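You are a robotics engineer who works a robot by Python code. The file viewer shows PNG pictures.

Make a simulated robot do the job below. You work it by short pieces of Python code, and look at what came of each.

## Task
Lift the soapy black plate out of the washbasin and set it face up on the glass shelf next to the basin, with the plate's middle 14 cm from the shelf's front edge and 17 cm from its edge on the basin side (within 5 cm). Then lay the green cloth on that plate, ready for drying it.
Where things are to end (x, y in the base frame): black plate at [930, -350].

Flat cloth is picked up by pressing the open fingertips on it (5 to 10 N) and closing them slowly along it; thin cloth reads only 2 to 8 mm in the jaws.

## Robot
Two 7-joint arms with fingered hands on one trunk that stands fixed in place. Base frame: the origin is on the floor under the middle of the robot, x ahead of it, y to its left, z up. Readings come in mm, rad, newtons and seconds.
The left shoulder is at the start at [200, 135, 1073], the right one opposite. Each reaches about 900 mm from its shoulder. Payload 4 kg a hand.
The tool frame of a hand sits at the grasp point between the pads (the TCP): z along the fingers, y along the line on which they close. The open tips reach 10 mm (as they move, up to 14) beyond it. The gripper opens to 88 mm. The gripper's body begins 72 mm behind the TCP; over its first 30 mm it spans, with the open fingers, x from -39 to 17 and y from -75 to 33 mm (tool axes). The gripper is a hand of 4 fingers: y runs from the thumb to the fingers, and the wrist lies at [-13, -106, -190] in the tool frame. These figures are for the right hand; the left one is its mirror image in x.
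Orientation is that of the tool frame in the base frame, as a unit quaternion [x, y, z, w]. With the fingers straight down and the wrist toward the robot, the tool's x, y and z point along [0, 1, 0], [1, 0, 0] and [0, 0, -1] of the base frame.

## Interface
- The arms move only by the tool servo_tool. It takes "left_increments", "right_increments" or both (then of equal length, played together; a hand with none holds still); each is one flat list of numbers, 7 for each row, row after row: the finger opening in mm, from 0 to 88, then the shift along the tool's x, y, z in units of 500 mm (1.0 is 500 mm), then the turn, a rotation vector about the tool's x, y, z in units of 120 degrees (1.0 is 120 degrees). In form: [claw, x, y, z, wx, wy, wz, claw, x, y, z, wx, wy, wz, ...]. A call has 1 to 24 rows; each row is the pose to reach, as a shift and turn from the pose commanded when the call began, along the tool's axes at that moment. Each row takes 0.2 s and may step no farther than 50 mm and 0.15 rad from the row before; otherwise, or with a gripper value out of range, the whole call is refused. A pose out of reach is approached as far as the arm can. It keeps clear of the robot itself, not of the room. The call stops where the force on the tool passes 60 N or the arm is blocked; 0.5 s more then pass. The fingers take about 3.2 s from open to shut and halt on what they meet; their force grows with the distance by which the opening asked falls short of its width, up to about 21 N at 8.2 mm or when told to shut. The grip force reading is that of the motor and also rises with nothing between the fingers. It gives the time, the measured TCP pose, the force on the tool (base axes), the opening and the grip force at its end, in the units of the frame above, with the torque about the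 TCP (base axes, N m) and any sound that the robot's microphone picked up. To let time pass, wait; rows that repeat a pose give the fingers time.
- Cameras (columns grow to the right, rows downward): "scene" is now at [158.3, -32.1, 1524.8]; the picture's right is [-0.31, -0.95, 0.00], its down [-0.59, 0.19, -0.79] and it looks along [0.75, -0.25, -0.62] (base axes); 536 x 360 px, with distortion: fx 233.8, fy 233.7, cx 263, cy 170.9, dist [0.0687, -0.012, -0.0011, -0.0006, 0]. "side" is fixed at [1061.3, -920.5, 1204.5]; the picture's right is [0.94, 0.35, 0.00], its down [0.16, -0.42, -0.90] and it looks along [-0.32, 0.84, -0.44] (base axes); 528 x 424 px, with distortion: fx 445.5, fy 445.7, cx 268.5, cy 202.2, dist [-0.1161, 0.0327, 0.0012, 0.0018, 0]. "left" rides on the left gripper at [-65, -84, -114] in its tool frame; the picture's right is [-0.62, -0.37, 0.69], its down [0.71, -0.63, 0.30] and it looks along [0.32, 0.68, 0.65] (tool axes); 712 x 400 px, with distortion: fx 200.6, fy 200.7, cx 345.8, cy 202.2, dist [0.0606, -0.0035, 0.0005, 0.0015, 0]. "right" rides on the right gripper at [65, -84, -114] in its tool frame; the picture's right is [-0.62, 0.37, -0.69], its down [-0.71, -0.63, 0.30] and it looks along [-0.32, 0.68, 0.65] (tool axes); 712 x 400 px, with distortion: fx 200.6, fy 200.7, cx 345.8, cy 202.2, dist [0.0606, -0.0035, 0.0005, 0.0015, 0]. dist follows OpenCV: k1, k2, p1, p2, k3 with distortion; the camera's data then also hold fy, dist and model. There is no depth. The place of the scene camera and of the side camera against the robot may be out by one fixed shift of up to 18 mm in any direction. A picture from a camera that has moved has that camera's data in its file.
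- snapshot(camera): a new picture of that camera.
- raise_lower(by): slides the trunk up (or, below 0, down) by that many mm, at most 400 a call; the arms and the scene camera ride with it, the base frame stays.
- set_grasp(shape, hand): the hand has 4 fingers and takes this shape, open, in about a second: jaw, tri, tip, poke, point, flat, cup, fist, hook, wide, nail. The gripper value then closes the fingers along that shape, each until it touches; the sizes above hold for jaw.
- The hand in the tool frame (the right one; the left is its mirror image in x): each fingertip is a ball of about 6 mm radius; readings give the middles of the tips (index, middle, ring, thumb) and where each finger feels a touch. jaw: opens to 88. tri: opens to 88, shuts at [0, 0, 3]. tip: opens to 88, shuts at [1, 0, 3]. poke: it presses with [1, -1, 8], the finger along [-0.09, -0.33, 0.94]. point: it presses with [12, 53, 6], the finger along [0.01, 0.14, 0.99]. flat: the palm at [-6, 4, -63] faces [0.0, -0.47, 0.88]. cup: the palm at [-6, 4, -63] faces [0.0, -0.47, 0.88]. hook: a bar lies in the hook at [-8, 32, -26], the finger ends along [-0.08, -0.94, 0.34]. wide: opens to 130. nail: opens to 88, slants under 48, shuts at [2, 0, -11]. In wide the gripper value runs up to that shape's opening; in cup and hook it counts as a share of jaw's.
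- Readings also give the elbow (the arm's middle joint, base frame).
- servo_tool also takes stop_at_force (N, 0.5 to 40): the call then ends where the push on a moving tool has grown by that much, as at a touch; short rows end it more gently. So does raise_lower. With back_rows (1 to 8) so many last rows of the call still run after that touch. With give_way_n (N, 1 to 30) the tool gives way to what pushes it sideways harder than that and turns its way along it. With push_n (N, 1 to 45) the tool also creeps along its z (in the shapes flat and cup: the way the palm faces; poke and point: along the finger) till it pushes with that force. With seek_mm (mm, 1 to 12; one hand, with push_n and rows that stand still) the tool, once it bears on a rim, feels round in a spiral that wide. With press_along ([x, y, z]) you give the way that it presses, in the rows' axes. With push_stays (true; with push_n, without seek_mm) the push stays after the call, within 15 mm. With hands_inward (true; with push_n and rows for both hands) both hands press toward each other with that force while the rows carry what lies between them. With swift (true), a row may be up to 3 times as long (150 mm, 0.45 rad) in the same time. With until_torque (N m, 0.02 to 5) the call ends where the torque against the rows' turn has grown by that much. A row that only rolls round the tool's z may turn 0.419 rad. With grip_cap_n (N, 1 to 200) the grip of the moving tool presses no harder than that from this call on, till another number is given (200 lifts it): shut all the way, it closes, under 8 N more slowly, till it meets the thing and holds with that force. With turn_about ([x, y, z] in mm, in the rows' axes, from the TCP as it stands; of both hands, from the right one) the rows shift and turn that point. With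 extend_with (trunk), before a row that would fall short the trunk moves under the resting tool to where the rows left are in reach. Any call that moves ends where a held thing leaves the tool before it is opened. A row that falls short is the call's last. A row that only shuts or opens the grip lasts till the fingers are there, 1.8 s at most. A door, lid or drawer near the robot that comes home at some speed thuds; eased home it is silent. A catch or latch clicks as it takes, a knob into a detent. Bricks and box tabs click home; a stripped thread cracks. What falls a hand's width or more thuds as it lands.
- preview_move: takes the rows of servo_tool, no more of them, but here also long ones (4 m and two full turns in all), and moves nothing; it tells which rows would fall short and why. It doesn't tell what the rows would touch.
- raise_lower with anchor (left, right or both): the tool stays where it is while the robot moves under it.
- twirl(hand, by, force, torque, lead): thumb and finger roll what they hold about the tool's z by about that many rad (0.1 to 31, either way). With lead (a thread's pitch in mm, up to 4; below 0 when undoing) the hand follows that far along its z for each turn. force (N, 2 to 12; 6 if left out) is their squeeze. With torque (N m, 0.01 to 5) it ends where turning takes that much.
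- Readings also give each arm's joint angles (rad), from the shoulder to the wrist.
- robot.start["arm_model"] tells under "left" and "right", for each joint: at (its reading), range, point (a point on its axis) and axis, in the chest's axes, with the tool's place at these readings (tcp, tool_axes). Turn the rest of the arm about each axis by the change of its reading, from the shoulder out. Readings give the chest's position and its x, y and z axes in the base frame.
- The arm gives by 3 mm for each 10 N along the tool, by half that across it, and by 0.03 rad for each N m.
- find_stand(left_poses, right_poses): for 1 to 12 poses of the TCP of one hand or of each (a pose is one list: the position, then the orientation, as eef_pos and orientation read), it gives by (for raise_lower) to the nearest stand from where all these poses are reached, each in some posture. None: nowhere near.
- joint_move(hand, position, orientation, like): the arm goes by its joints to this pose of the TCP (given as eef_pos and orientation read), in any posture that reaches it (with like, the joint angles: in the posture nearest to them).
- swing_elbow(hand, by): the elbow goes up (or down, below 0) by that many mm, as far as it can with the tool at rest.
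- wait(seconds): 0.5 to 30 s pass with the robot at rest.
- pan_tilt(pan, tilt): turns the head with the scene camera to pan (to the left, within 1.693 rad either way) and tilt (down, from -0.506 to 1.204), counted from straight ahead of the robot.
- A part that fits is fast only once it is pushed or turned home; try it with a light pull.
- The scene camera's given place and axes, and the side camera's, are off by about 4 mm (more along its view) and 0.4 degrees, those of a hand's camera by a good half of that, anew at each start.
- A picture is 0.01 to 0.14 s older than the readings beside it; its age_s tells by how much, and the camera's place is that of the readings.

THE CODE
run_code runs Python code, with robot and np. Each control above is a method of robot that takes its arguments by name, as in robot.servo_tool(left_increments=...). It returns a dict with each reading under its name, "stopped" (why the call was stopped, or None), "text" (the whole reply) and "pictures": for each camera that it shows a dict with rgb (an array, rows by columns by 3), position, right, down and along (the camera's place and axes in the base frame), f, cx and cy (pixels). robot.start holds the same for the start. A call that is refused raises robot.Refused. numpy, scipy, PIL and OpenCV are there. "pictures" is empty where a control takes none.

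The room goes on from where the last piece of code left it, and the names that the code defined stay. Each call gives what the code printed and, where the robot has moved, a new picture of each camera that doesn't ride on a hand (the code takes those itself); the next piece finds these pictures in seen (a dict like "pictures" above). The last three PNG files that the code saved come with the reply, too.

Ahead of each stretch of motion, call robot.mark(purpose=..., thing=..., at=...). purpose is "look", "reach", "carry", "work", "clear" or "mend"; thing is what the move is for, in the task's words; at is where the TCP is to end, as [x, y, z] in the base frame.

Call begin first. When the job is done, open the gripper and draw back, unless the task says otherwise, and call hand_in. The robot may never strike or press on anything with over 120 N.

Request:
begin()

```text
The code runs in /workdir/runs/start0.
clock: 0.0
left_eef_pos: [623.3, 134.8, 979.1]
left_orientation: [0.707, 0.707, 0.0, 0.0]
left_ft_force: [0.3, -0.3, -0.3]
left_moment: [-0.02, -0.03, 0.01]
left_finger_gap: 87.4
left_grip_force: 0.0
left_shape: jaw
left_fingertips: [[-5.1, 48.8, 1.8], [8.4, 50.8, 3.4], [22.8, 50.0, 0.1], [-0.3, -49.7, 0.6]]
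left_joint angles: [0.209, 0.213, 0.185, 2.354, 0.204, -0.07, -0.25]
left_elbow: [310.1, 150.4, 1417.8]
right_eef_pos: [551.0, -364.1, 972.5]
right_orientation: [0.707, 0.707, 0.001, -0.001]
right_ft_force: [0.0, 0.0, 0.9]
right_moment: [0.02, -0.02, -0.01]
right_finger_gap: 87.6
right_grip_force: 0.1
right_shape: jaw
right_fingertips: [[4.7, 49.4, 1.8], [-8.2, 49.7, 3.4], [-23.5, 50.6, -0.1], [-0.2, -50.5, 1.0]]
right_joint angles: [0.787, 0.279, 0.007, 2.272, 1.361, 0.445, -2.009]
right_elbow: [297.3, -229.0, 1408.8]
trunk travel left (down, up): [-528.0, 242.0]
chest position: [201.0, -1.4, 1072.0]
chest axes: [[1.0, -0.0002, -0.0013], [0.0002, 1.0, 0.0002], [0.0013, -0.0002, 1.0]]
head pan, tilt: [-0.319, 0.665]
at 0 s; pictures: scene, side
```

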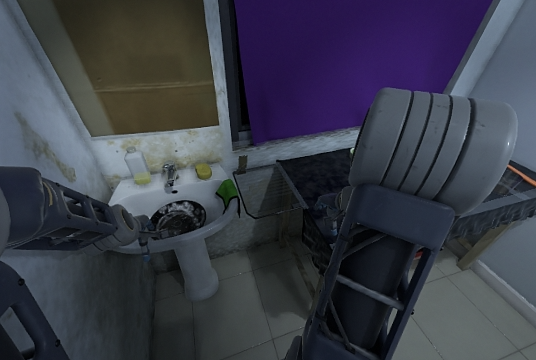

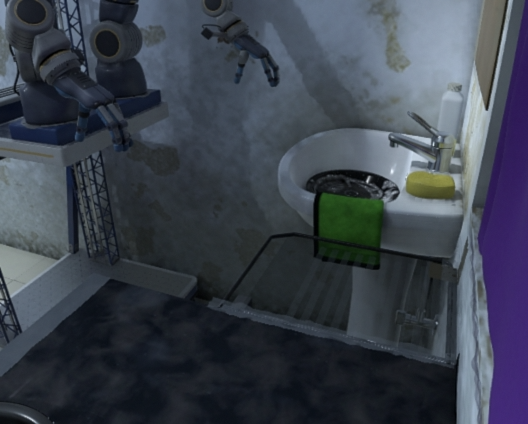

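```python
from PIL import Image
import cv2, json
print(robot.start.keys())
print(robot.start['arm_model'])
P={}
for c in ['scene','side','left','right']:
    r=robot.snapshot(camera=c)
    P[c]=r['pictures'][c]
    print(c,{k:v for k,v in P[c].items() if k!='rgb'})
def save(p,name,box=None,s=3):
    im=Image.fromarray(p['rgb'] if isinstance(p,dict) else p)
    if box: im=im.crop(box)
    im=im.resize((int(im.width*s),int(im.height*s)),Image.LANCZOS); im.save(name)
save(P['scene'],'a.png',(90,120,340,290),5)
save(P['side'],'b.png',(200,70,500,380),4)
save(P['left'],'c.png',None,2)
```

```text
dict_keys(['stopped', 'text', 'clock', 'left_eef_pos', 'left_orientation', 'left_ft_force', 'left_moment', 'left_finger_gap', 'left_grip_force', 'left_shape', 'left_fingertips', 'left_joint angles', 'left_elbow', 'right_eef_pos', 'right_orientation', 'right_ft_force', 'right_moment', 'right_finger_gap', 'right_grip_force', 'right_shape', 'right_fingertips', 'right_joint angles', 'right_elbow', 'trunk travel left (down, up)', 'chest position', 'chest axes', 'head pan, tilt', 'pictures', 'arm_model'])
{'left': {'at': [0.20909, 0.21328, 0.18518, 2.35427, 0.20403, -0.06981, -0.24958], 'range': [[-2.16421, 2.16421], [-1.46608, 2.05949], [-2.56563, 2.56563], [0.03491, 2.56563], [-2.86234, 2.86234], [-2.00713, 2.00713], [-3.00197, 3.00197]], 'point': [[-1.2, 135.2, -149.5], [-1.4, 135.2, 0.5], [20.9, 140.0, 106.2], [109.0, 151.8, 345.2], [196.0, 151.7, 279.9], [315.0, 147.9, 98.1], [357.2, 147.9, 42.2]], 'axis': [[-0.0013, 0.0002, 1.0], [-0.2075, 0.9782, -0.0004], [-0.2058, -0.0441, -0.9776], [-0.0279, 0.9988, -0.0392], [-0.5477, 0.0175, 0.8365], [-0.1968, 0.969, -0.1491], [-0.6031, 0.0003, 0.7977]], 'slides': [False, False, False, False, False, False, False], 'tcp': [421.2, 135.2, -91.6],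 'tool_axes': [[0.0002, 1.0, -0.0002], [1.0, -0.0002, 0.0016], [0.0016, -0.0002, -1.0]]}, 'right': {'at': [0.78732, 0.27943, 0.00698, 2.27155, 1.36118, 0.44593, -2.00905], 'range': [[-2.16421, 2.16421], [-1.46608, 2.05949], [-2.56563, 2.56563], [0.03491, 2.56563], [-2.86234, 2.86234], [-2.00713, 2.00713], [-3.00197, 3.00197]], 'point': [[-1.2, -134.8, -149.4], [-1.4, -134.8, 0.6], [19.5, -155.9, 104.5], [93.6, -230.2, 336.9], [156.1, -291.8, 272.7], [242.6, -376.8, 92.3], [284.8, -376.8, 36.4]], 'axis': [[0.0013, -0.0002, -1.0], [0.7085, 0.7057, 0.0008], [0.1935, -0.1953, 0.9615], [0.7037, 0.7105, 0.0027], [0.3978, -0.3908, -0.8301], [0.7222, -0.4246, 0.546], [0.6029, -0.0003, -0.7978]], 'slides': [False, False, False, False, False, False, False], 'tcp': [348.7, -364.2, -97.4], 'tool_axes': [[0.0004, 1.0, -0.0001], [1.0, -0.0004, 0.0014], [0.0014, -0.0001, -1.0]]}}
scene {'position': array([ 158.3,  -32.1, 1524.8]), 'right': array([-3.139e-01, -9.495e-01,  2.000e-04]), 'down': array([-0.5862,  0.1936, -0.7867]), 'along': array([ 0.7469, -0.2471, -0.6174]), 'f': 233.8, 'cx': 263.0, 'cy': 170.9, 'fy': 233.7, 'dist': array([ 0.0687, -0.012 , -0.0011, -0.0006,  0.    ]), 'model': 'radial', 'age_s': 0.046}
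side {'position': array([1061.3, -920.5, 1204.5]), 'right': array([0.9361, 0.3518, 0.    ]), 'down': array([ 0.1561, -0.4154, -0.8961]), 'along': array([-0.3152,  0.8389, -0.4438]), 'f': 445.5, 'cx': 268.5, 'cy': 202.2, 'fy': 445.7, 'dist': array([-0.1161,  0.0327,  0.0012,  0.0018,  0.    ]), 'model': 'radial', 'age_s': 0.053}
left {'position': array([ 540.1,   70. , 1092.9]), 'right': array([-0.3688, -0.6195, -0.693 ]), 'down': array([-0.6311,  0.7143, -0.3026]), 'along': array([ 0.6824,  0.3258, -0.6544]), 'f': 200.6, 'cx': 345.8, 'cy': 202.2, 'fy': 200.7, 'dist': array([ 0.0606, -0.0035,  0.0005,  0.0015,  0.    ]), 'model': 'radial', 'age_s': 0.056}
right {'position': array([ 467.1, -300.1, 1085.7]), 'right': array([ 0.368 , -0.6216,  0.6915]), 'down': array([-0.6296, -0.7138, -0.3067]), 'along': array([ 0.6843, -0.3225, -0.654 ]), 'f': 200.6, 'cx': 345.8, 'cy': 202.2, 'fy': 200.7, 'dist': array([ 0.0606, -0.0035,  0.0005,  0.0015,  0.    ]), 'model': 'radial', 'age_s': 0.043}
at 0 s; pictures: a.png, b.png, c.png
```

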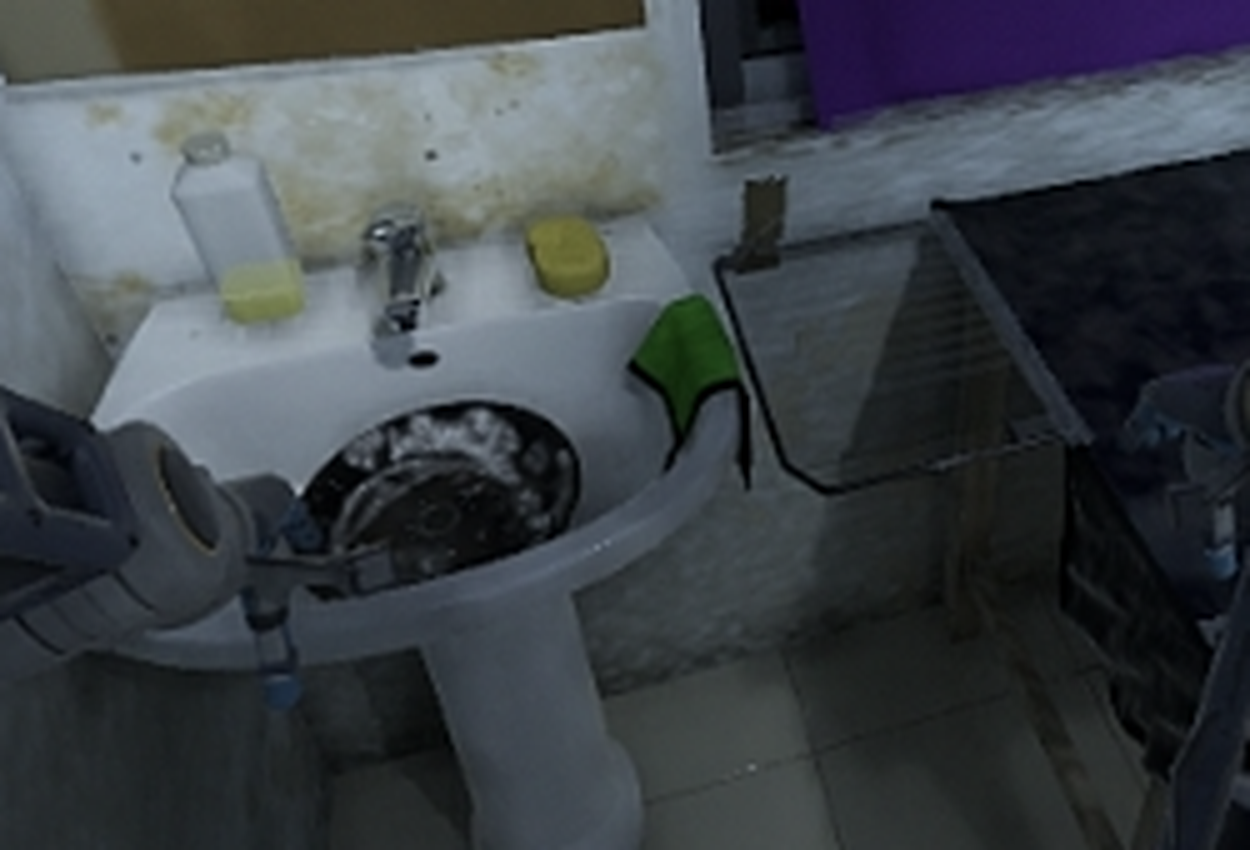

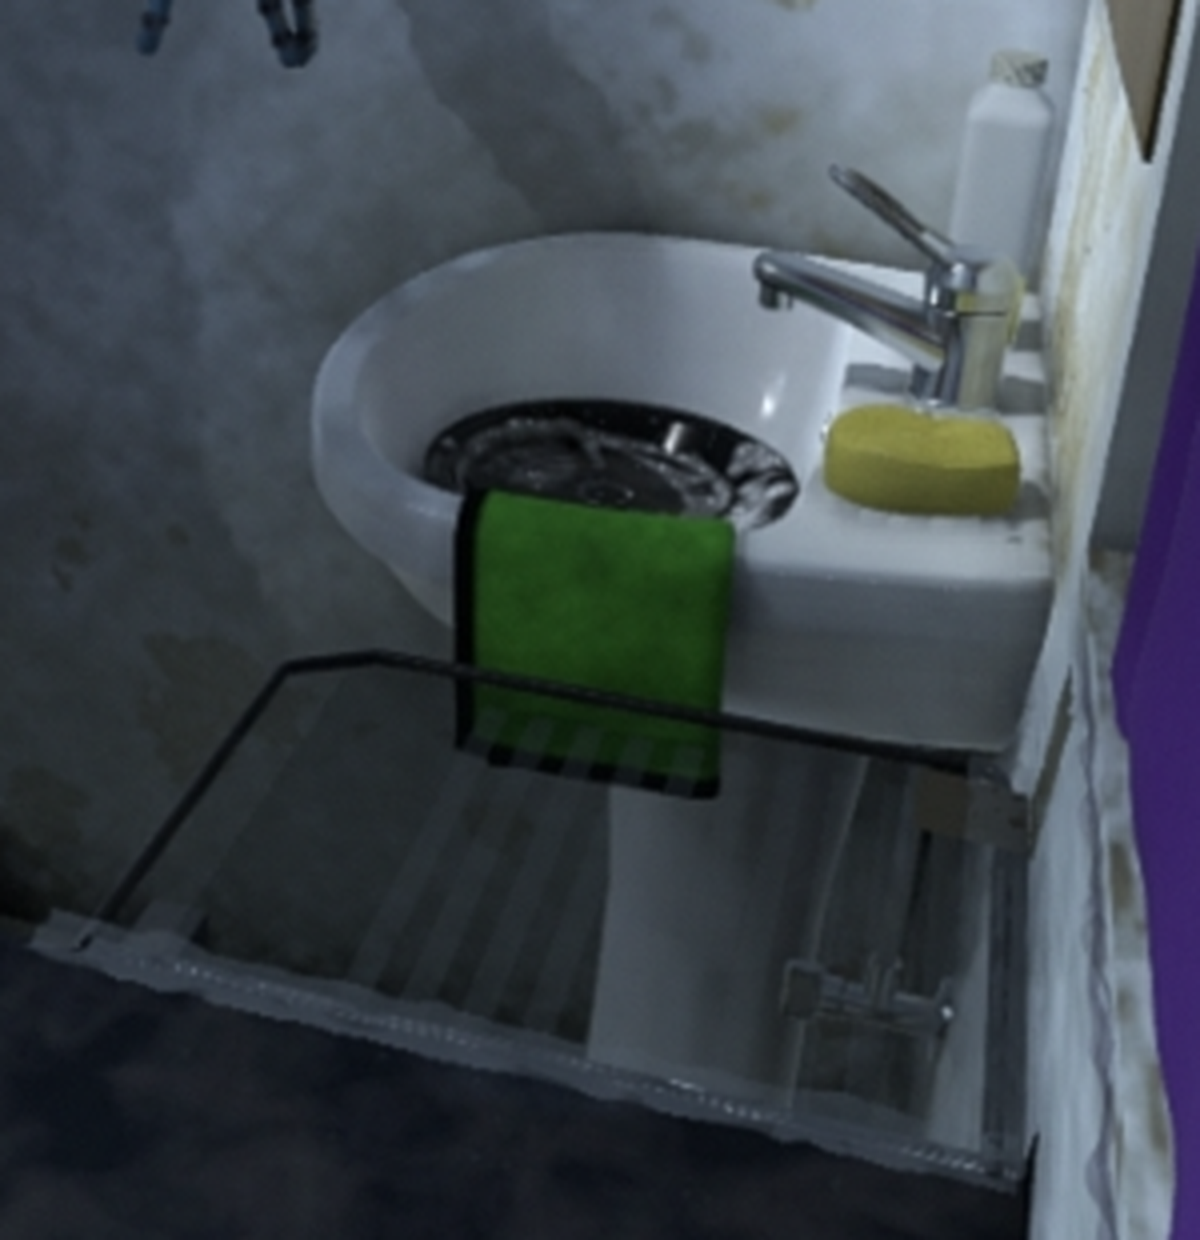

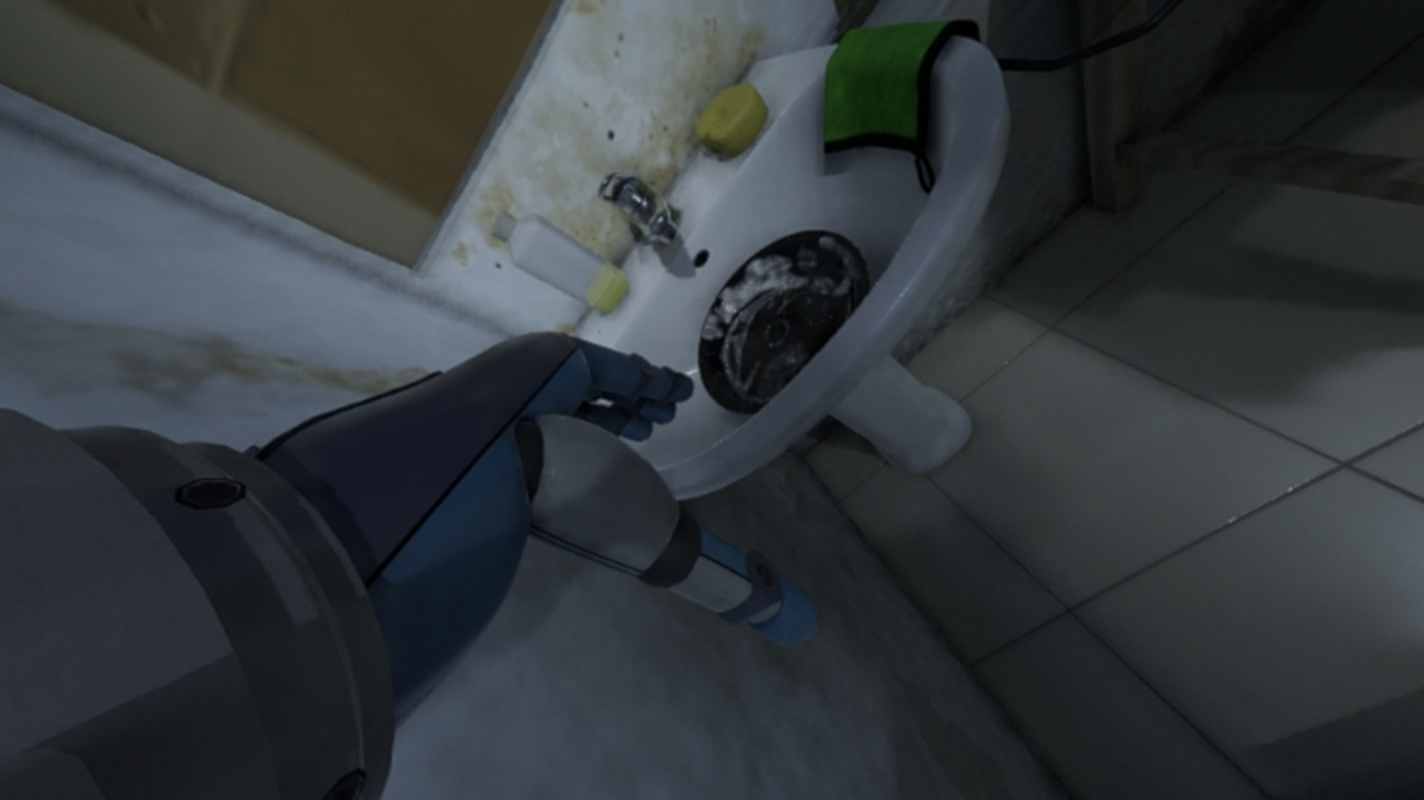

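```python
def snap(c,n=6):
    ims=[]
    for i in range(n):
        p=robot.snapshot(camera=c)['pictures'][c]; ims.append(p['rgb'].astype(float))
    p=dict(p); p['rgb']=np.mean(ims,0).round().astype(np.uint8); return p
for c in ['scene','side','left','right']: P[c]=snap(c,8)
def save(p,name,box=None,s=3,g=0.7):
    a=p['rgb'] if isinstance(p,dict) else p
    a=(255*(a/255.)**g).astype(np.uint8)
    im=Image.fromarray(a)
    if box: im=im.crop(box)
    im=im.resize((int(im.width*s),int(im.height*s)),Image.BICUBIC); im.save(name)
save(P['right'],'a.png',None,2)
save(P['left'],'b.png',(300,0,520,260),5)
save(P['side'],'c.png',(280,130,440,230),9)
```

```text
at 0 s; pictures: a.png, b.png, c.png
```

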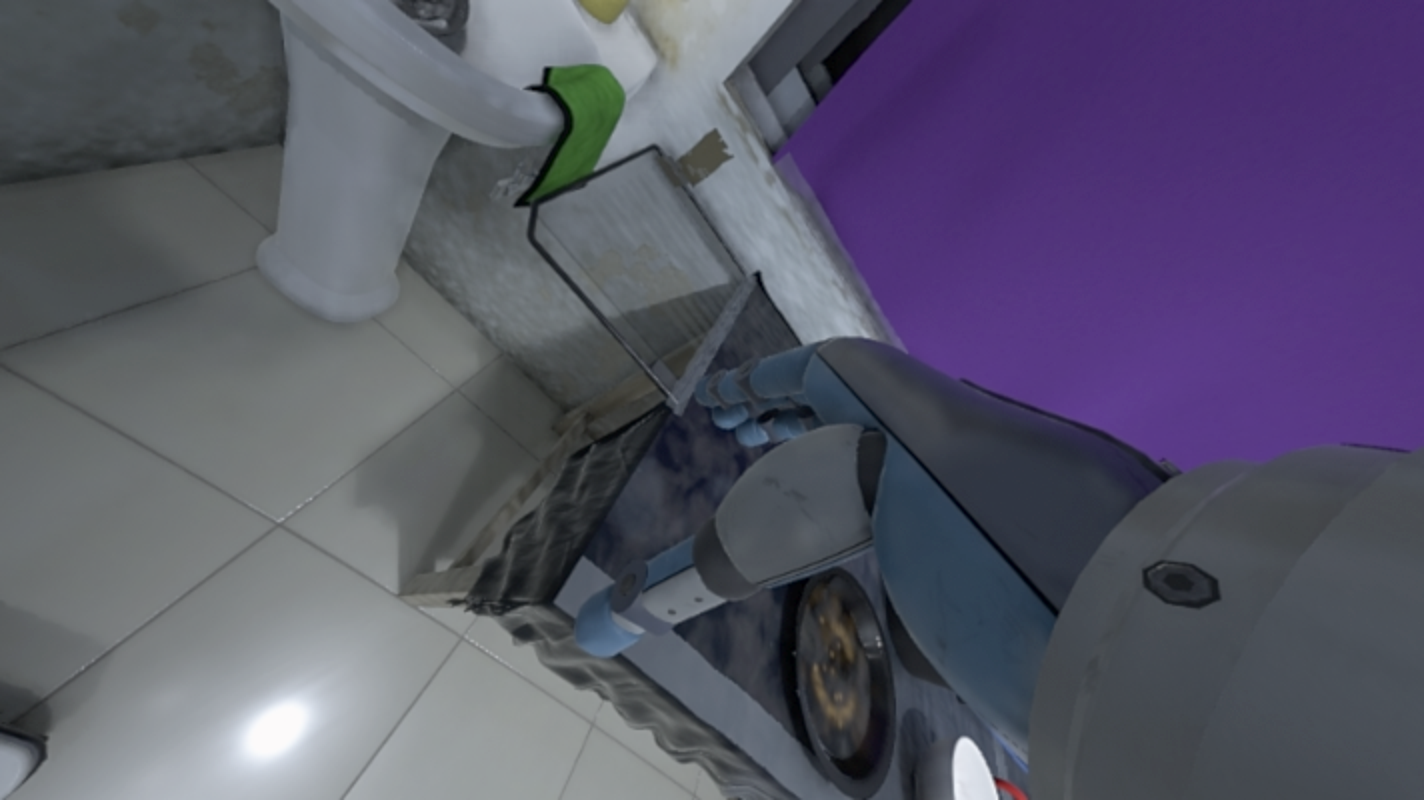

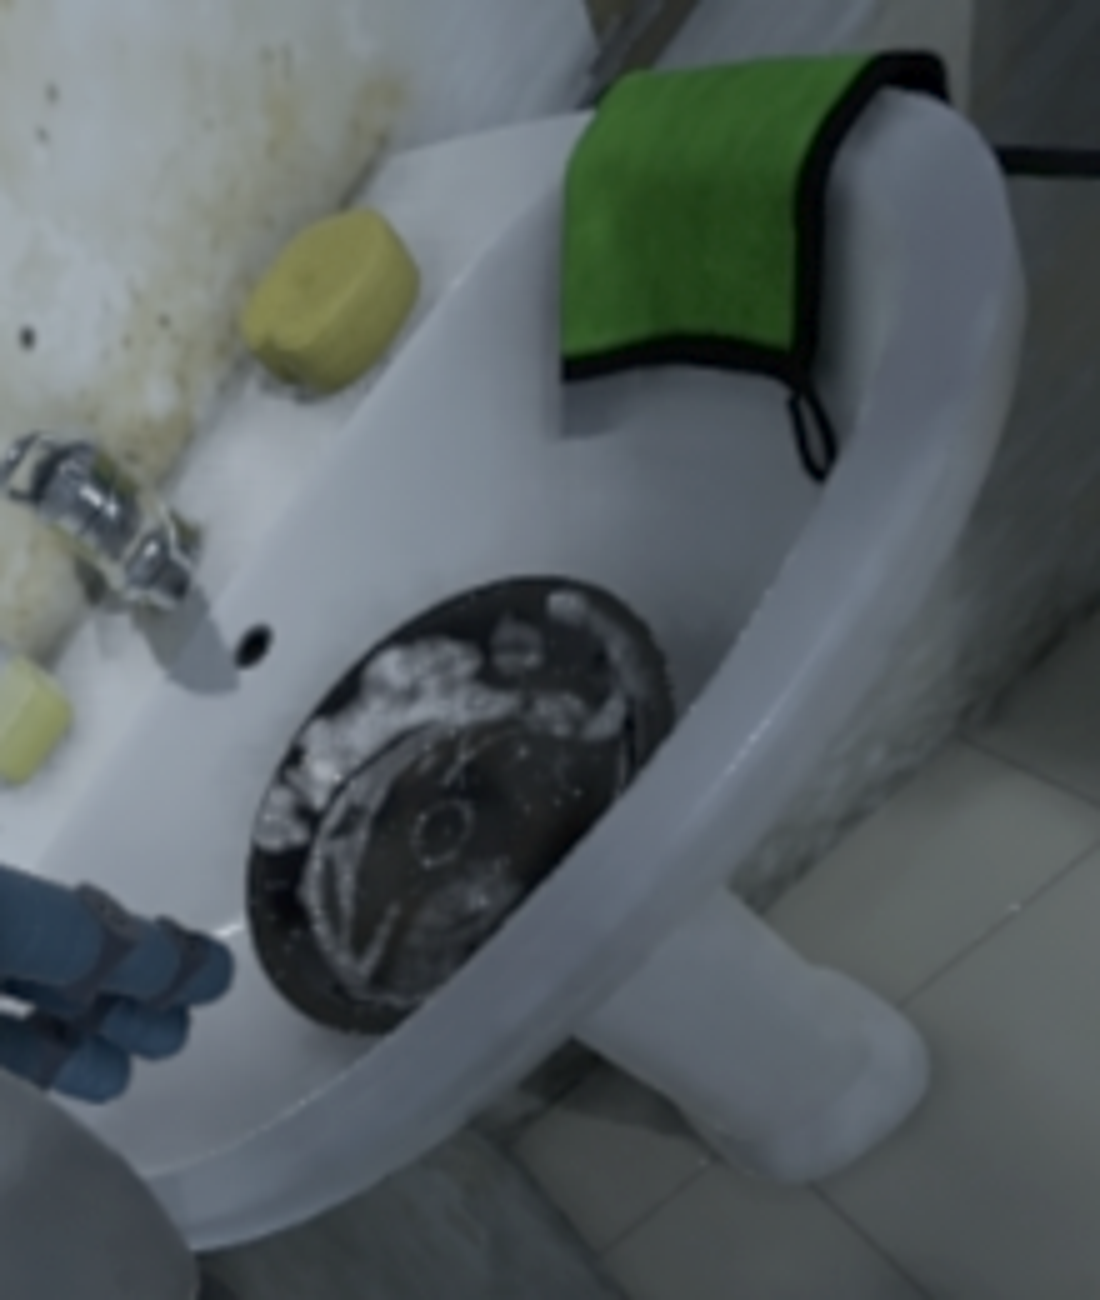

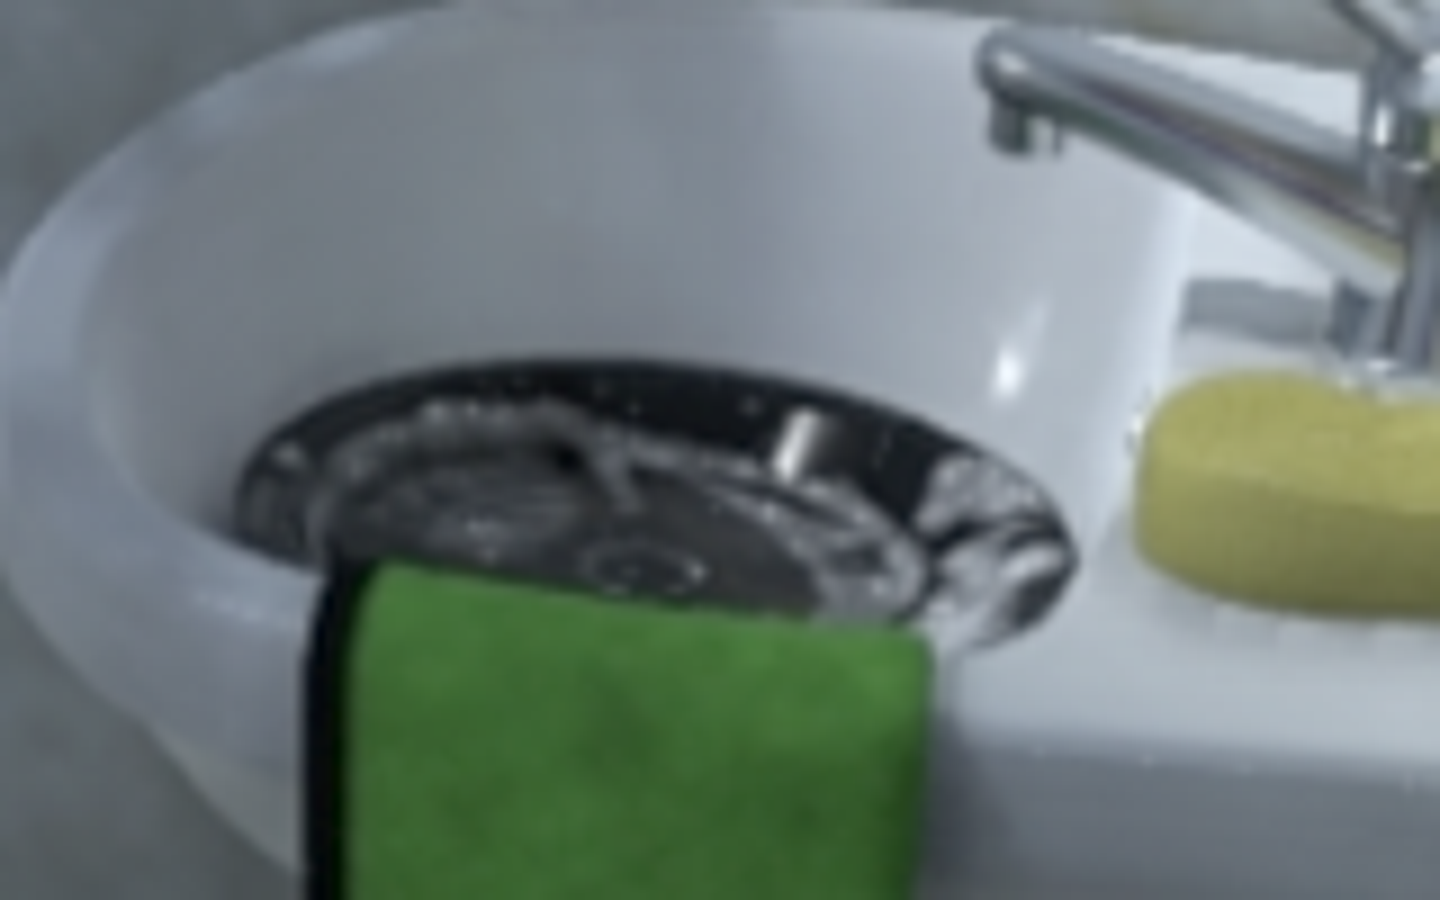

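```python
from scipy.optimize import least_squares
from scipy.spatial.transform import Rotation as Ro, Slerp
np.set_printoptions(precision=3,suppress=True,linewidth=160)
def KR(p):
    K=np.array([[p['f'],0,p['cx']],[0,p['fy'],p['cy']],[0,0,1.]])
    R=np.array([p['right'],p['down'],p['along']],float); return K,R
def ray(p,uv):
    K,R=KR(p)
    n=cv2.undistortPointsIter(np.array(uv,float).reshape(-1,1,2),K,np.array(p['dist']),None,None,(3,100,1e-9)).reshape(-1,2)
    d=np.c_[n,np.ones(len(n))]@R; d/=np.linalg.norm(d,axis=1)[:,None]
    return d if len(d)>1 else d[0]
def proj(p,X):
    K,R=KR(p); Xc=(np.array(X,float).reshape(-1,3)-p['position'])@R.T
    return cv2.projectPoints(Xc,np.zeros(3),np.zeros(3),K,np.array(p['dist']))[0].reshape(-1,2)
def tri(obs):
    A=np.zeros((3,3));b=np.zeros(3)
    for p,uv in obs:
        d=ray(p,uv);M=np.eye(3)-np.outer(d,d);A+=M;b+=M@p['position']
    X=np.linalg.solve(A,b)
    return X,[ (proj(p,X)[0]-uv).round(1).tolist() for p,uv in obs]
def onz(p,uv,z):
    d=ray(p,uv); return p['position']+d*(z-p['position'][2])/d[2]
def cr(x,y,box,s): return np.array([box[0]+(x+.5)/s-.5,box[1]+(y+.5)/s-.5])
sc=lambda x,y:(P['scene'],cr(x,y,(90,120),5))
sd=lambda x,y:(P['side'],cr(x,y,(200,70),4))
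sd9=lambda x,y:(P['side'],cr(x,y,(280,130),9))
lf=lambda x,y:(P['left'],cr(x,y,(300,0),5))
lf2=lambda x,y:(P['left'],cr(x,y,(0,0),2))
rt=lambda x,y:(P['right'],cr(x,y,(0,0),2))
print('plate centre',tri([sc(437,517),sd9(643,568),lf(442,832)]))
print('plate centre',tri([sd9(643,568),lf(442,832)]))
print('overflow',tri([sc(424,358),lf(254,646)]))
print('bottle cap',tri([sc(205,143),sd(1018,58),lf2(499,223)]))
print('shelf c1',tri([sc(785,467),sd(380,656),rt(535,205)]))
print('shelf c2',tri([sc(826,491),sd(287,668),rt(531,238),lf2(1055,66)]))
print('shelf back l',tri([sc(718,264),sd(985,766),rt(655,147)]))
print('shelf front r',tri([sc(1065,440),sd(95,928),rt(672,400)]))
print('table back l',tri([sc(935,205),rt(758,273)]))
print('cloth outer low front',tri([sc(748,488),sd(460,748),rt(515,206)]))
print('cloth inner low front',tri([sc(680,440),lf(800,375)]))
print('cloth inner low back',tri([sc(629,366),lf(563,378),rt(545,68)]))
print('spout',tri([sc(400,318),sd(768,266),lf(160,575)]))
print('sponge',tri([sc(567,245),sd(922,428),lf(315,270)]))
save(P['scene'],'a.png',(130,160,260,250),10)
save(P['right'],'b.png',(180,0,400,220),6)
```

```text
plate centre (array([897.187, 107.11 , 725.486]), [[0.7, -0.1], [-0.5, 0.4], [-1.6, 0.6]])
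plate centre (array([897.171, 104.626, 725.868]), [[-0.7, 0.6], [-1.0, -0.3]])
overflow (array([1028.741,  100.373,  790.941]), [[0.5, 0.1], [-0.7, 0.4]])
bottle cap (array([1105.528,  220.46 ,  997.46 ]), [[0.2, 0.1], [0.1, 0.2], [-0.5, -0.0]])
shelf c1 (array([ 837.886, -182.133,  750.48 ]), [[0.1, -0.5], [-0.8, 1.2], [-0.8, -1.3]])
shelf c2 (array([ 810.713, -201.673,  748.395]), [[-2.0, -1.5], [6.3, 1.3], [-0.3, -4.8], [27.6, -7.4]])
shelf back l (array([1127.952, -185.565,  755.16 ]), [[-0.2, -0.1], [-0.6, 0.5], [0.3, 0.1]])
shelf front r (array([ 794.18 , -430.034,  752.014]), [[0.1, -1.4], [-4.0, 2.3], [-2.2, -2.0]])
table back l (array([1124.924, -431.361,  779.029]), [[0.2, -0.1], [-0.3, -0.1]])
cloth outer low front (array([ 876.121, -154.709,  689.329]), [[0.2, -0.2], [-0.2, 0.4], [-0.6, -0.5]])
cloth inner low front (array([868.1  , -98.377, 775.995]), [[0.2, 0.5], [-1.1, -0.7]])
cloth inner low back (array([978.869, -72.957, 773.664]), [[0.3, 0.1], [-0.1, 0.8], [0.4, -0.6]])
spout (array([979.623, 100.701, 883.571]), [[0.4, -0.6], [-1.4, 1.8], [-2.1, 0.4]])
sponge (array([1076.702,  -41.68 ,  855.053]), [[0.4, -0.6], [-1.4, 1.1], [-1.3, 1.1]])
at 0 s; pictures: a.png, b.png
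```

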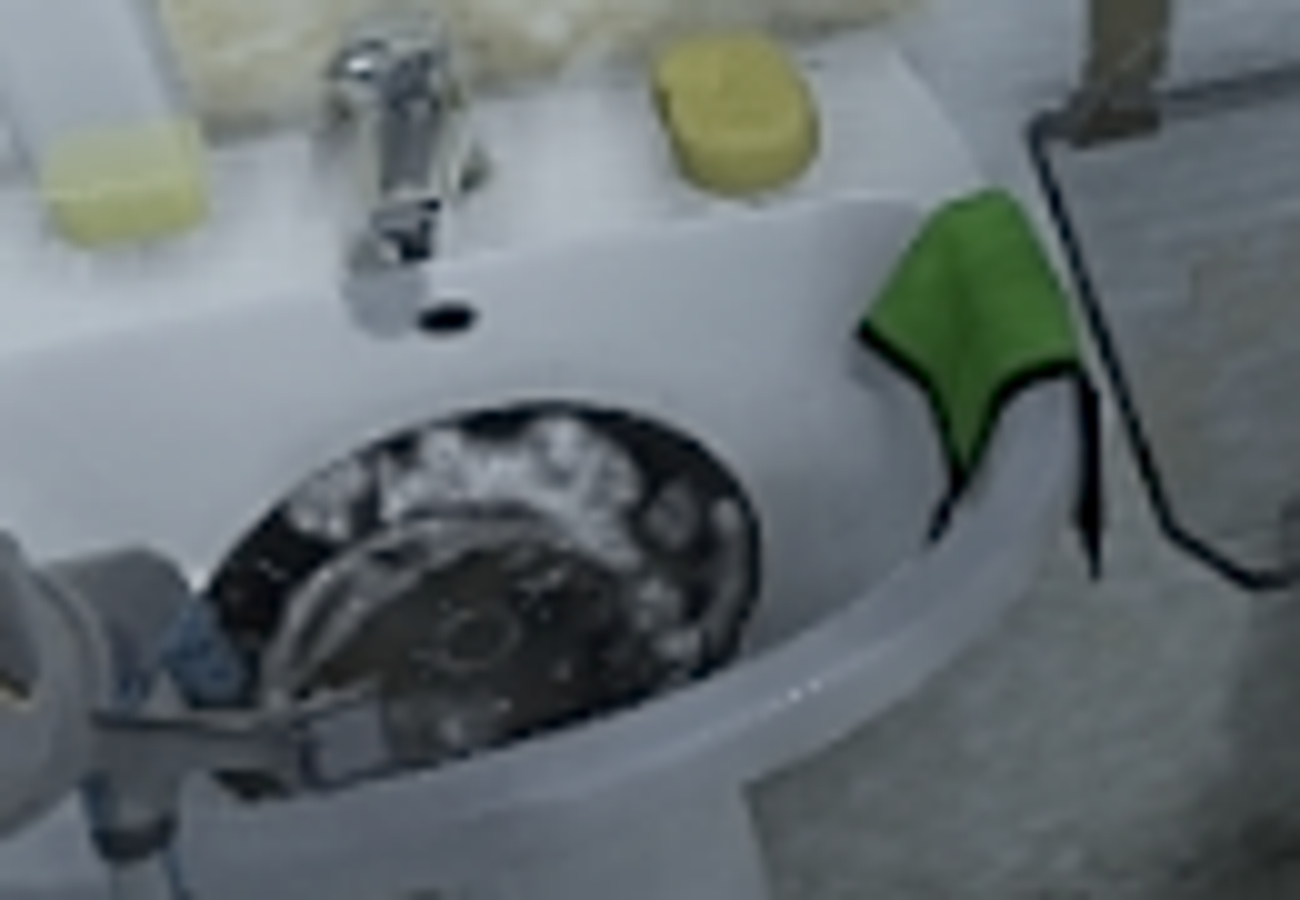

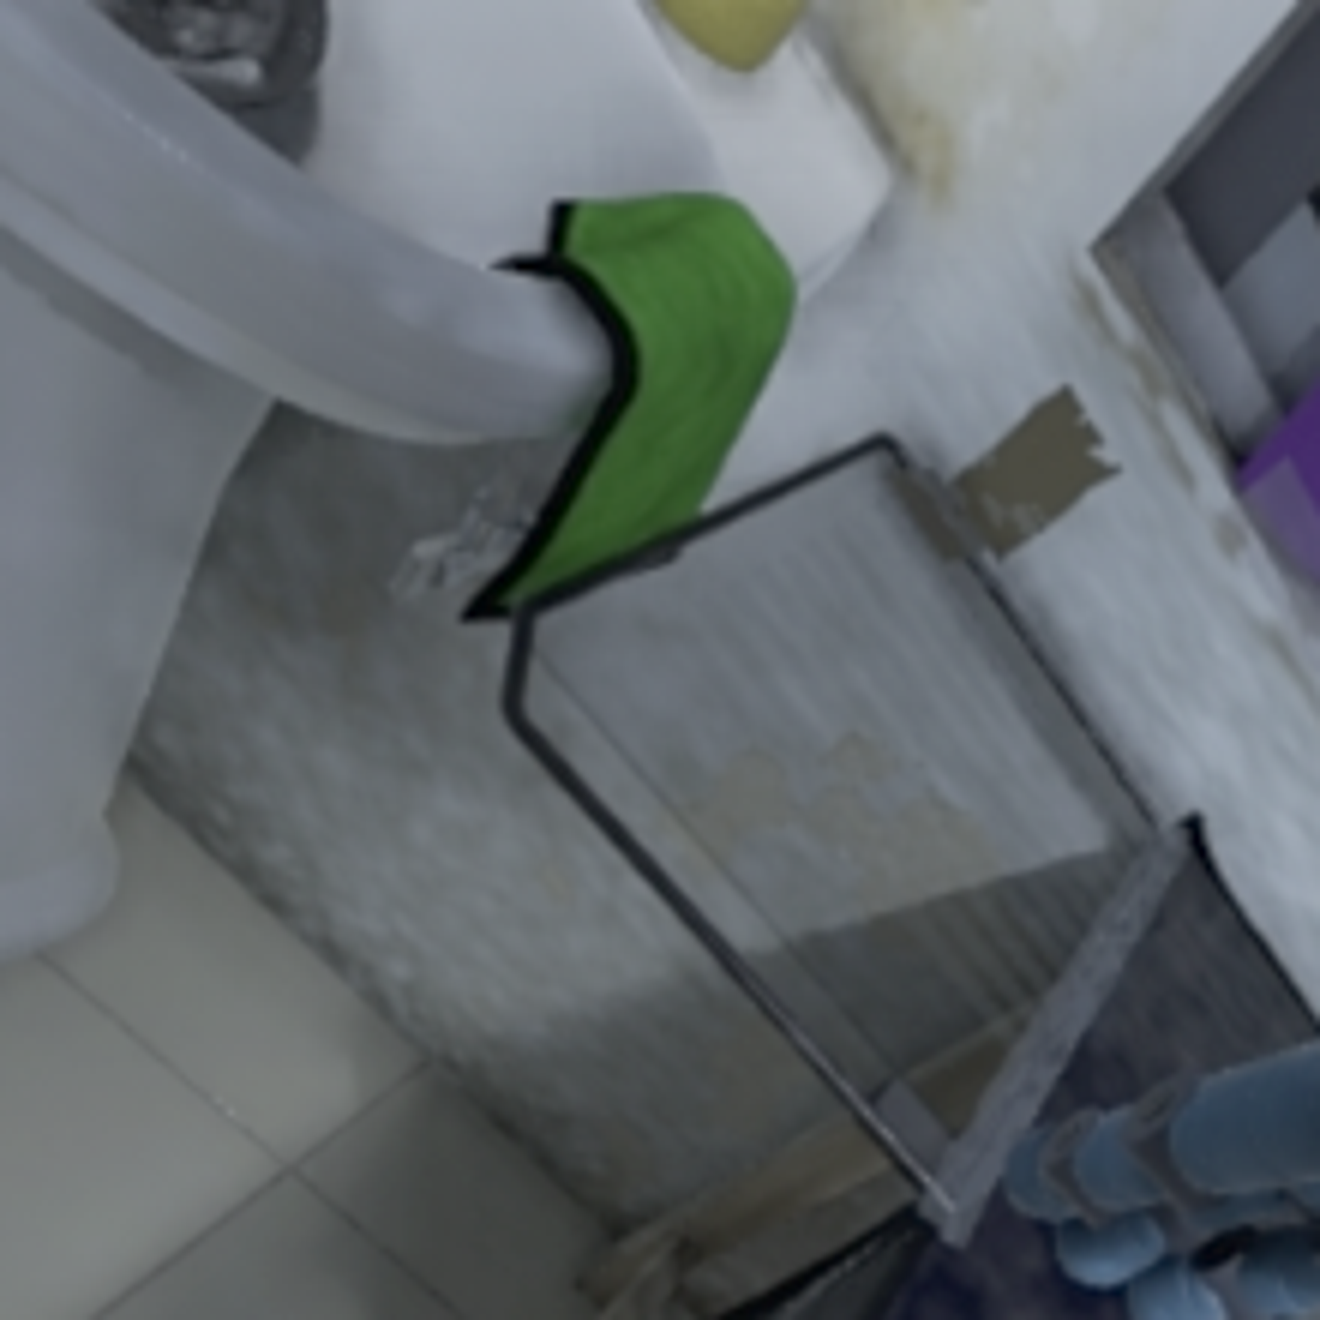

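```python
sc10=lambda x,y:(P['scene'],cr(x,y,(130,160),10))
rt6=lambda x,y:(P['right'],cr(x,y,(180,0),6))
from scipy.ndimage import map_coordinates
def circ(q,t):
    c=q[:3];r=q[3];R=Ro.from_rotvec([q[4],q[5],0]).as_matrix()
    return c+(np.c_[r*np.cos(t),r*np.sin(t),0*t])@R.T
obs=[sc10(*a) for a in [(205,592),(260,520),(330,460),(420,420),(520,400),(600,405),(680,437),(740,495),(762,560),(755,625)]]
obs+=[sd9(*a) for a in [(233,510),(270,440),(370,383),(480,361),(600,356),(750,370),(880,408),(1000,467),(1078,555),(1040,615)]]
obs+=[lf(*a) for a in [(370,1035),(300,1012),(257,950),(247,870),(275,770),(340,685),(420,615),(520,576),(600,586),(655,635),(675,700)]]
def res(q,obs):
    R=Ro.from_rotvec([q[4],q[5],0]).as_matrix();out=[]
    T=circ(q,np.linspace(0,2*np.pi,3000))
    cache={}
    for p,uv in obs:
        if id(p) not in cache: cache[id(p)]=proj(p,T)
        U=cache[id(p)];d=np.linalg.norm(U-uv,axis=1);i=d.argmin()
        c=U.mean(0); s=np.sign(np.linalg.norm(uv-c)-np.linalg.norm(U[i]-c)); out.append(d[i]*s)
    return np.array(out)
s=least_squares(res,[897,105,745,110,0,0],args=(obs,),diff_step=1e-3,x_scale=[1,1,1,1,.01,.01]);print(s.x,s.fun)
s=least_squares(res,s.x+[0,0,0,0,.01,.01],args=(obs,),diff_step=1e-3,x_scale=[1,1,1,1,.01,.01]);print(s.x,s.fun)
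plate=s.x
print('c1',tri([sc10(1168,530),sd(380,656),rt6(525,612)]))
print('c2',tri([sc10(1255,580),sd(287,668),rt6(513,715)]))
print('tape front',tri([sc(1085,443),sd(30,945),rt6(960,1245)]))
print('cloth top front outer',tri([sc10(1078,372),sd9(325,600),rt6(622,390)]))
print('cloth top back outer',tri([sc10(1005,195),sd9(928,645),rt6(793,280)]))
print('basin back corner',tri([sc10(895,45),rt6(890,185),lf(385,160)]))
save(P['side'],'a.png',(190,210,480,390),5)
save(P['scene'],'b.png',(220,140,330,240),10)
```

```text
[898.507  98.737 744.827 115.666   0.019  -0.001] [ 0.744  0.597  0.994  0.732  0.442 -0.09  -1.068 -1.594 -1.191 -0.444 -0.781 -0.507  0.29   0.266  0.181  0.184 -0.358 -0.261  1.257 -0.875  0.267  0.028
 -0.834 -0.614 -0.215 -1.182 -0.283  0.613  0.817  0.677  0.504]
[898.513  98.74  744.869 115.671   0.018  -0.   ] [ 0.75   0.605  1.002  0.737  0.441 -0.095 -1.078 -1.6   -1.186 -0.431 -0.779 -0.53   0.275  0.263  0.188  0.2   -0.338 -0.245  1.256 -0.879  0.268  0.022
 -0.827 -0.6   -0.204 -1.181 -0.296  0.586  0.796  0.682  0.532]
c1 (array([ 838.539, -181.573,  751.147]), [[0.2, -0.2], [-0.4, 0.8], [-0.5, -1.2]])
c2 (array([ 799.089, -208.9  ,  751.703]), [[0.1, -0.2], [-0.4, 0.6], [-0.4, -0.8]])
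tape front (array([ 780.152, -446.7  ,  755.755]), [[1.1, -1.2], [-0.8, 0.5], [-3.0, -1.2]])
cloth top front outer (array([ 870.614, -156.087,  823.746]), [[0.7, -0.0], [-0.9, 2.9], [-0.3, -5.1]])
cloth top back outer (array([ 995.634, -146.145,  829.734]), [[-0.5, -0.8], [-2.5, 3.1], [0.4, -1.6]])
basin back corner (array([1137.582, -117.051,  822.365]), [[-0.9, -0.6], [0.2, -0.2], [2.5, -0.2]])
at 0 s; pictures: a.png, b.png
```

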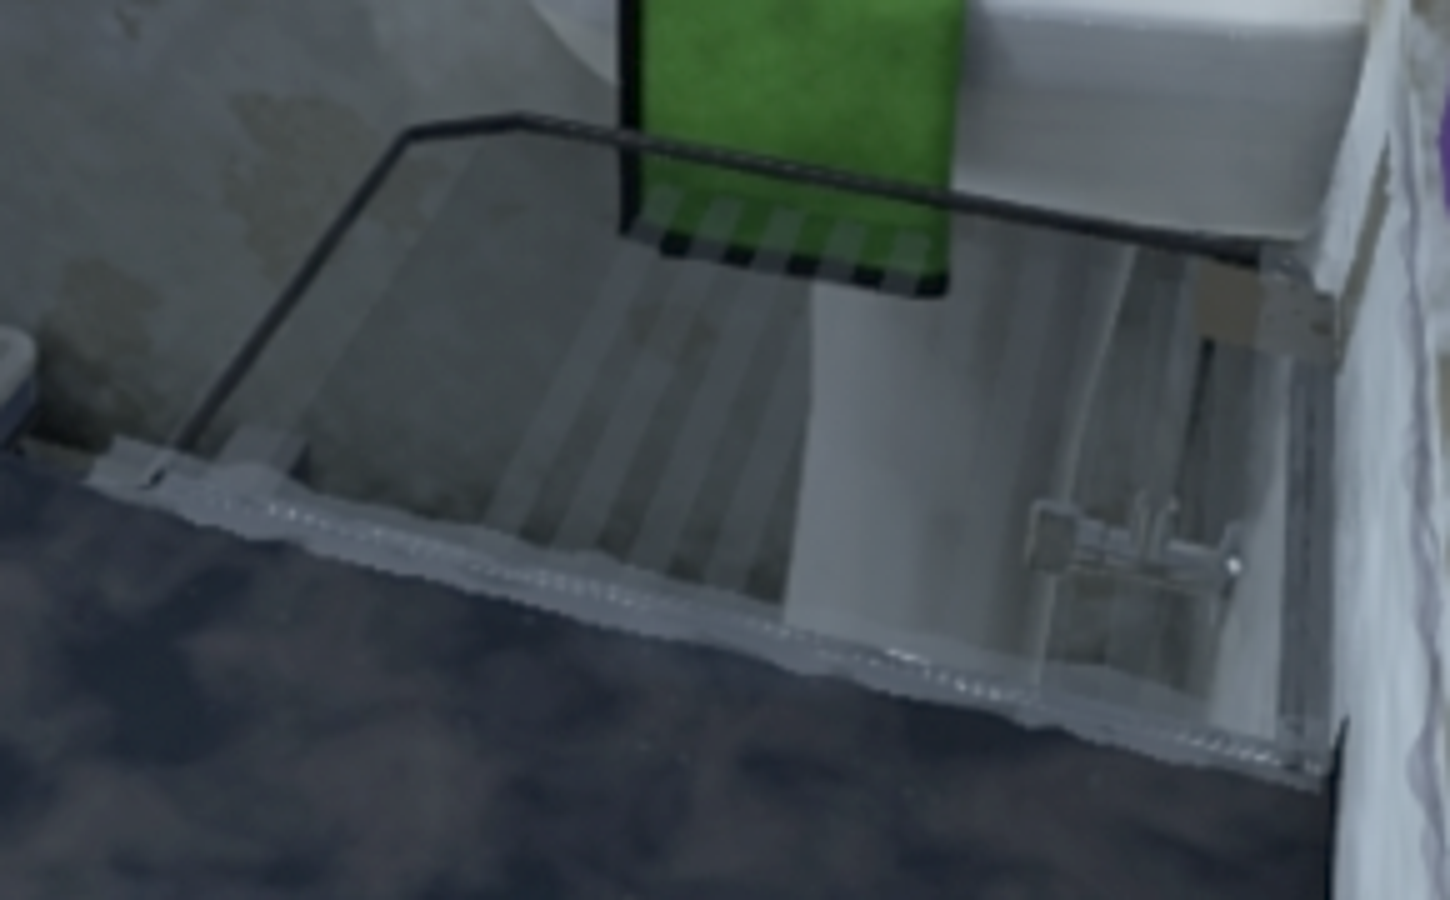

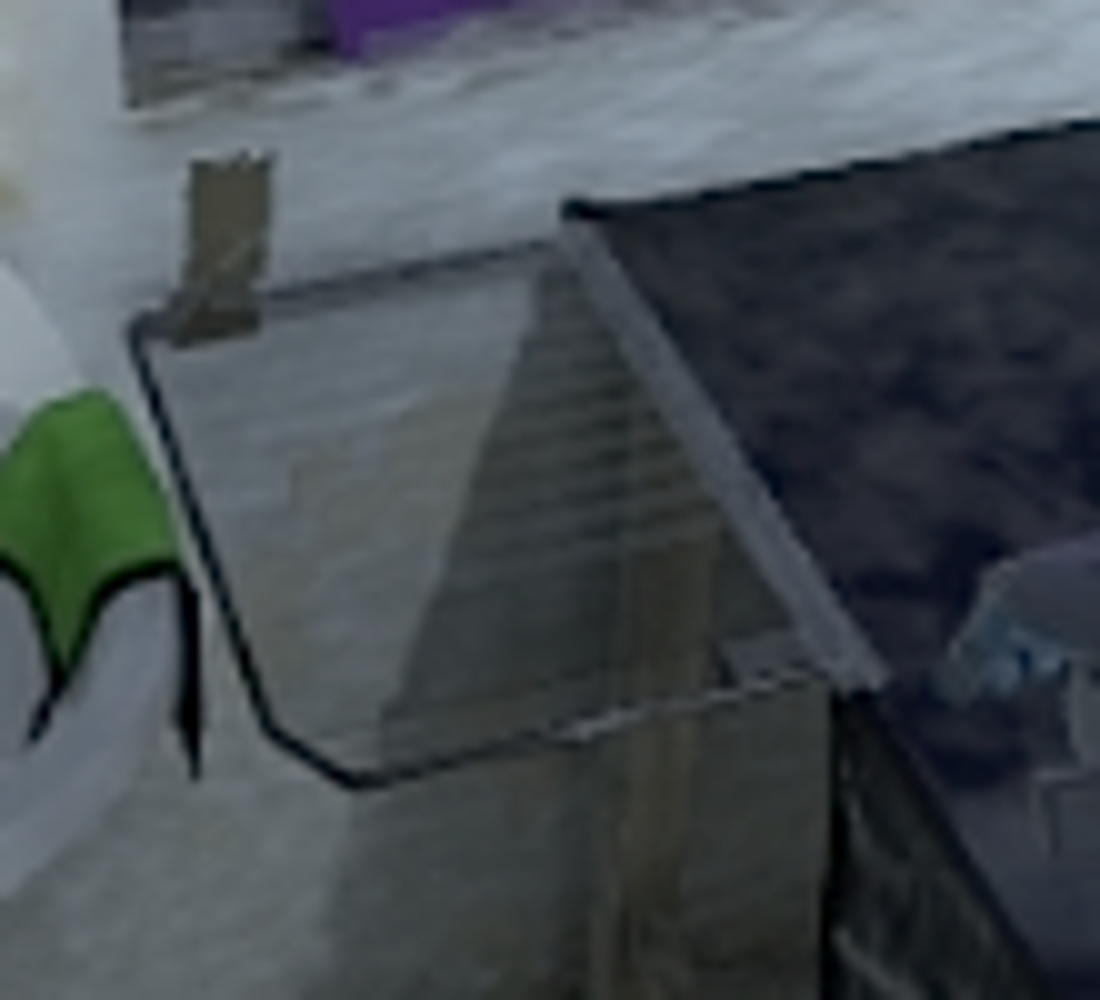

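```python
def ortho(p,z,xr=(680,1150),yr=(-250,400),s=1.2,grid=50):
    xs=np.arange(xr[1],xr[0],-1/s);ys=np.arange(yr[1],yr[0],-1/s)
    Y,X=np.meshgrid(ys,xs);U=proj(p,np.c_[X.ravel(),Y.ravel(),np.full(X.size,z)]).reshape(*X.shape,2).astype(np.float32)
    im=cv2.remap(p['rgb'],U[...,0],U[...,1],cv2.INTER_CUBIC)
    im=(255*(im/255.)**.7).astype(np.uint8)
    ov=im.copy()
    for x in range(int(np.ceil(xr[0]/grid)*grid),xr[1],grid):
        r=int((xr[1]-x)*s);cv2.line(ov,(0,r),(im.shape[1],r),(255,255,0),1);cv2.putText(im,str(x),(0,r),0,.4,(255,0,0));cv2.putText(ov,str(x),(0,r),0,.4,(255,0,0))
    for y in range(int(np.ceil(yr[0]/grid)*grid),yr[1],grid):
        c=int((yr[1]-y)*s);cv2.line(ov,(c,0),(c,im.shape[0]),(255,255,0),1);cv2.putText(im,str(y),(c,10),0,.4,(255,0,0));cv2.putText(ov,str(y),(c,10),0,.4,(255,0,0))
    return cv2.addWeighted(im,.8,ov,.2,0)
Image.fromarray(np.vstack([np.hstack([ortho(P['scene'],822),ortho(P['side'],822)]),np.hstack([ortho(P['left'],822),ortho(P['right'],822)])])).save('a.png')
save(P['side'],'b.png',(180,0,300,100),10)
save(P['side'],'c.png',(0,30,160,170),8)
```

```text
at 0 s; pictures: a.png, b.png, c.png
```

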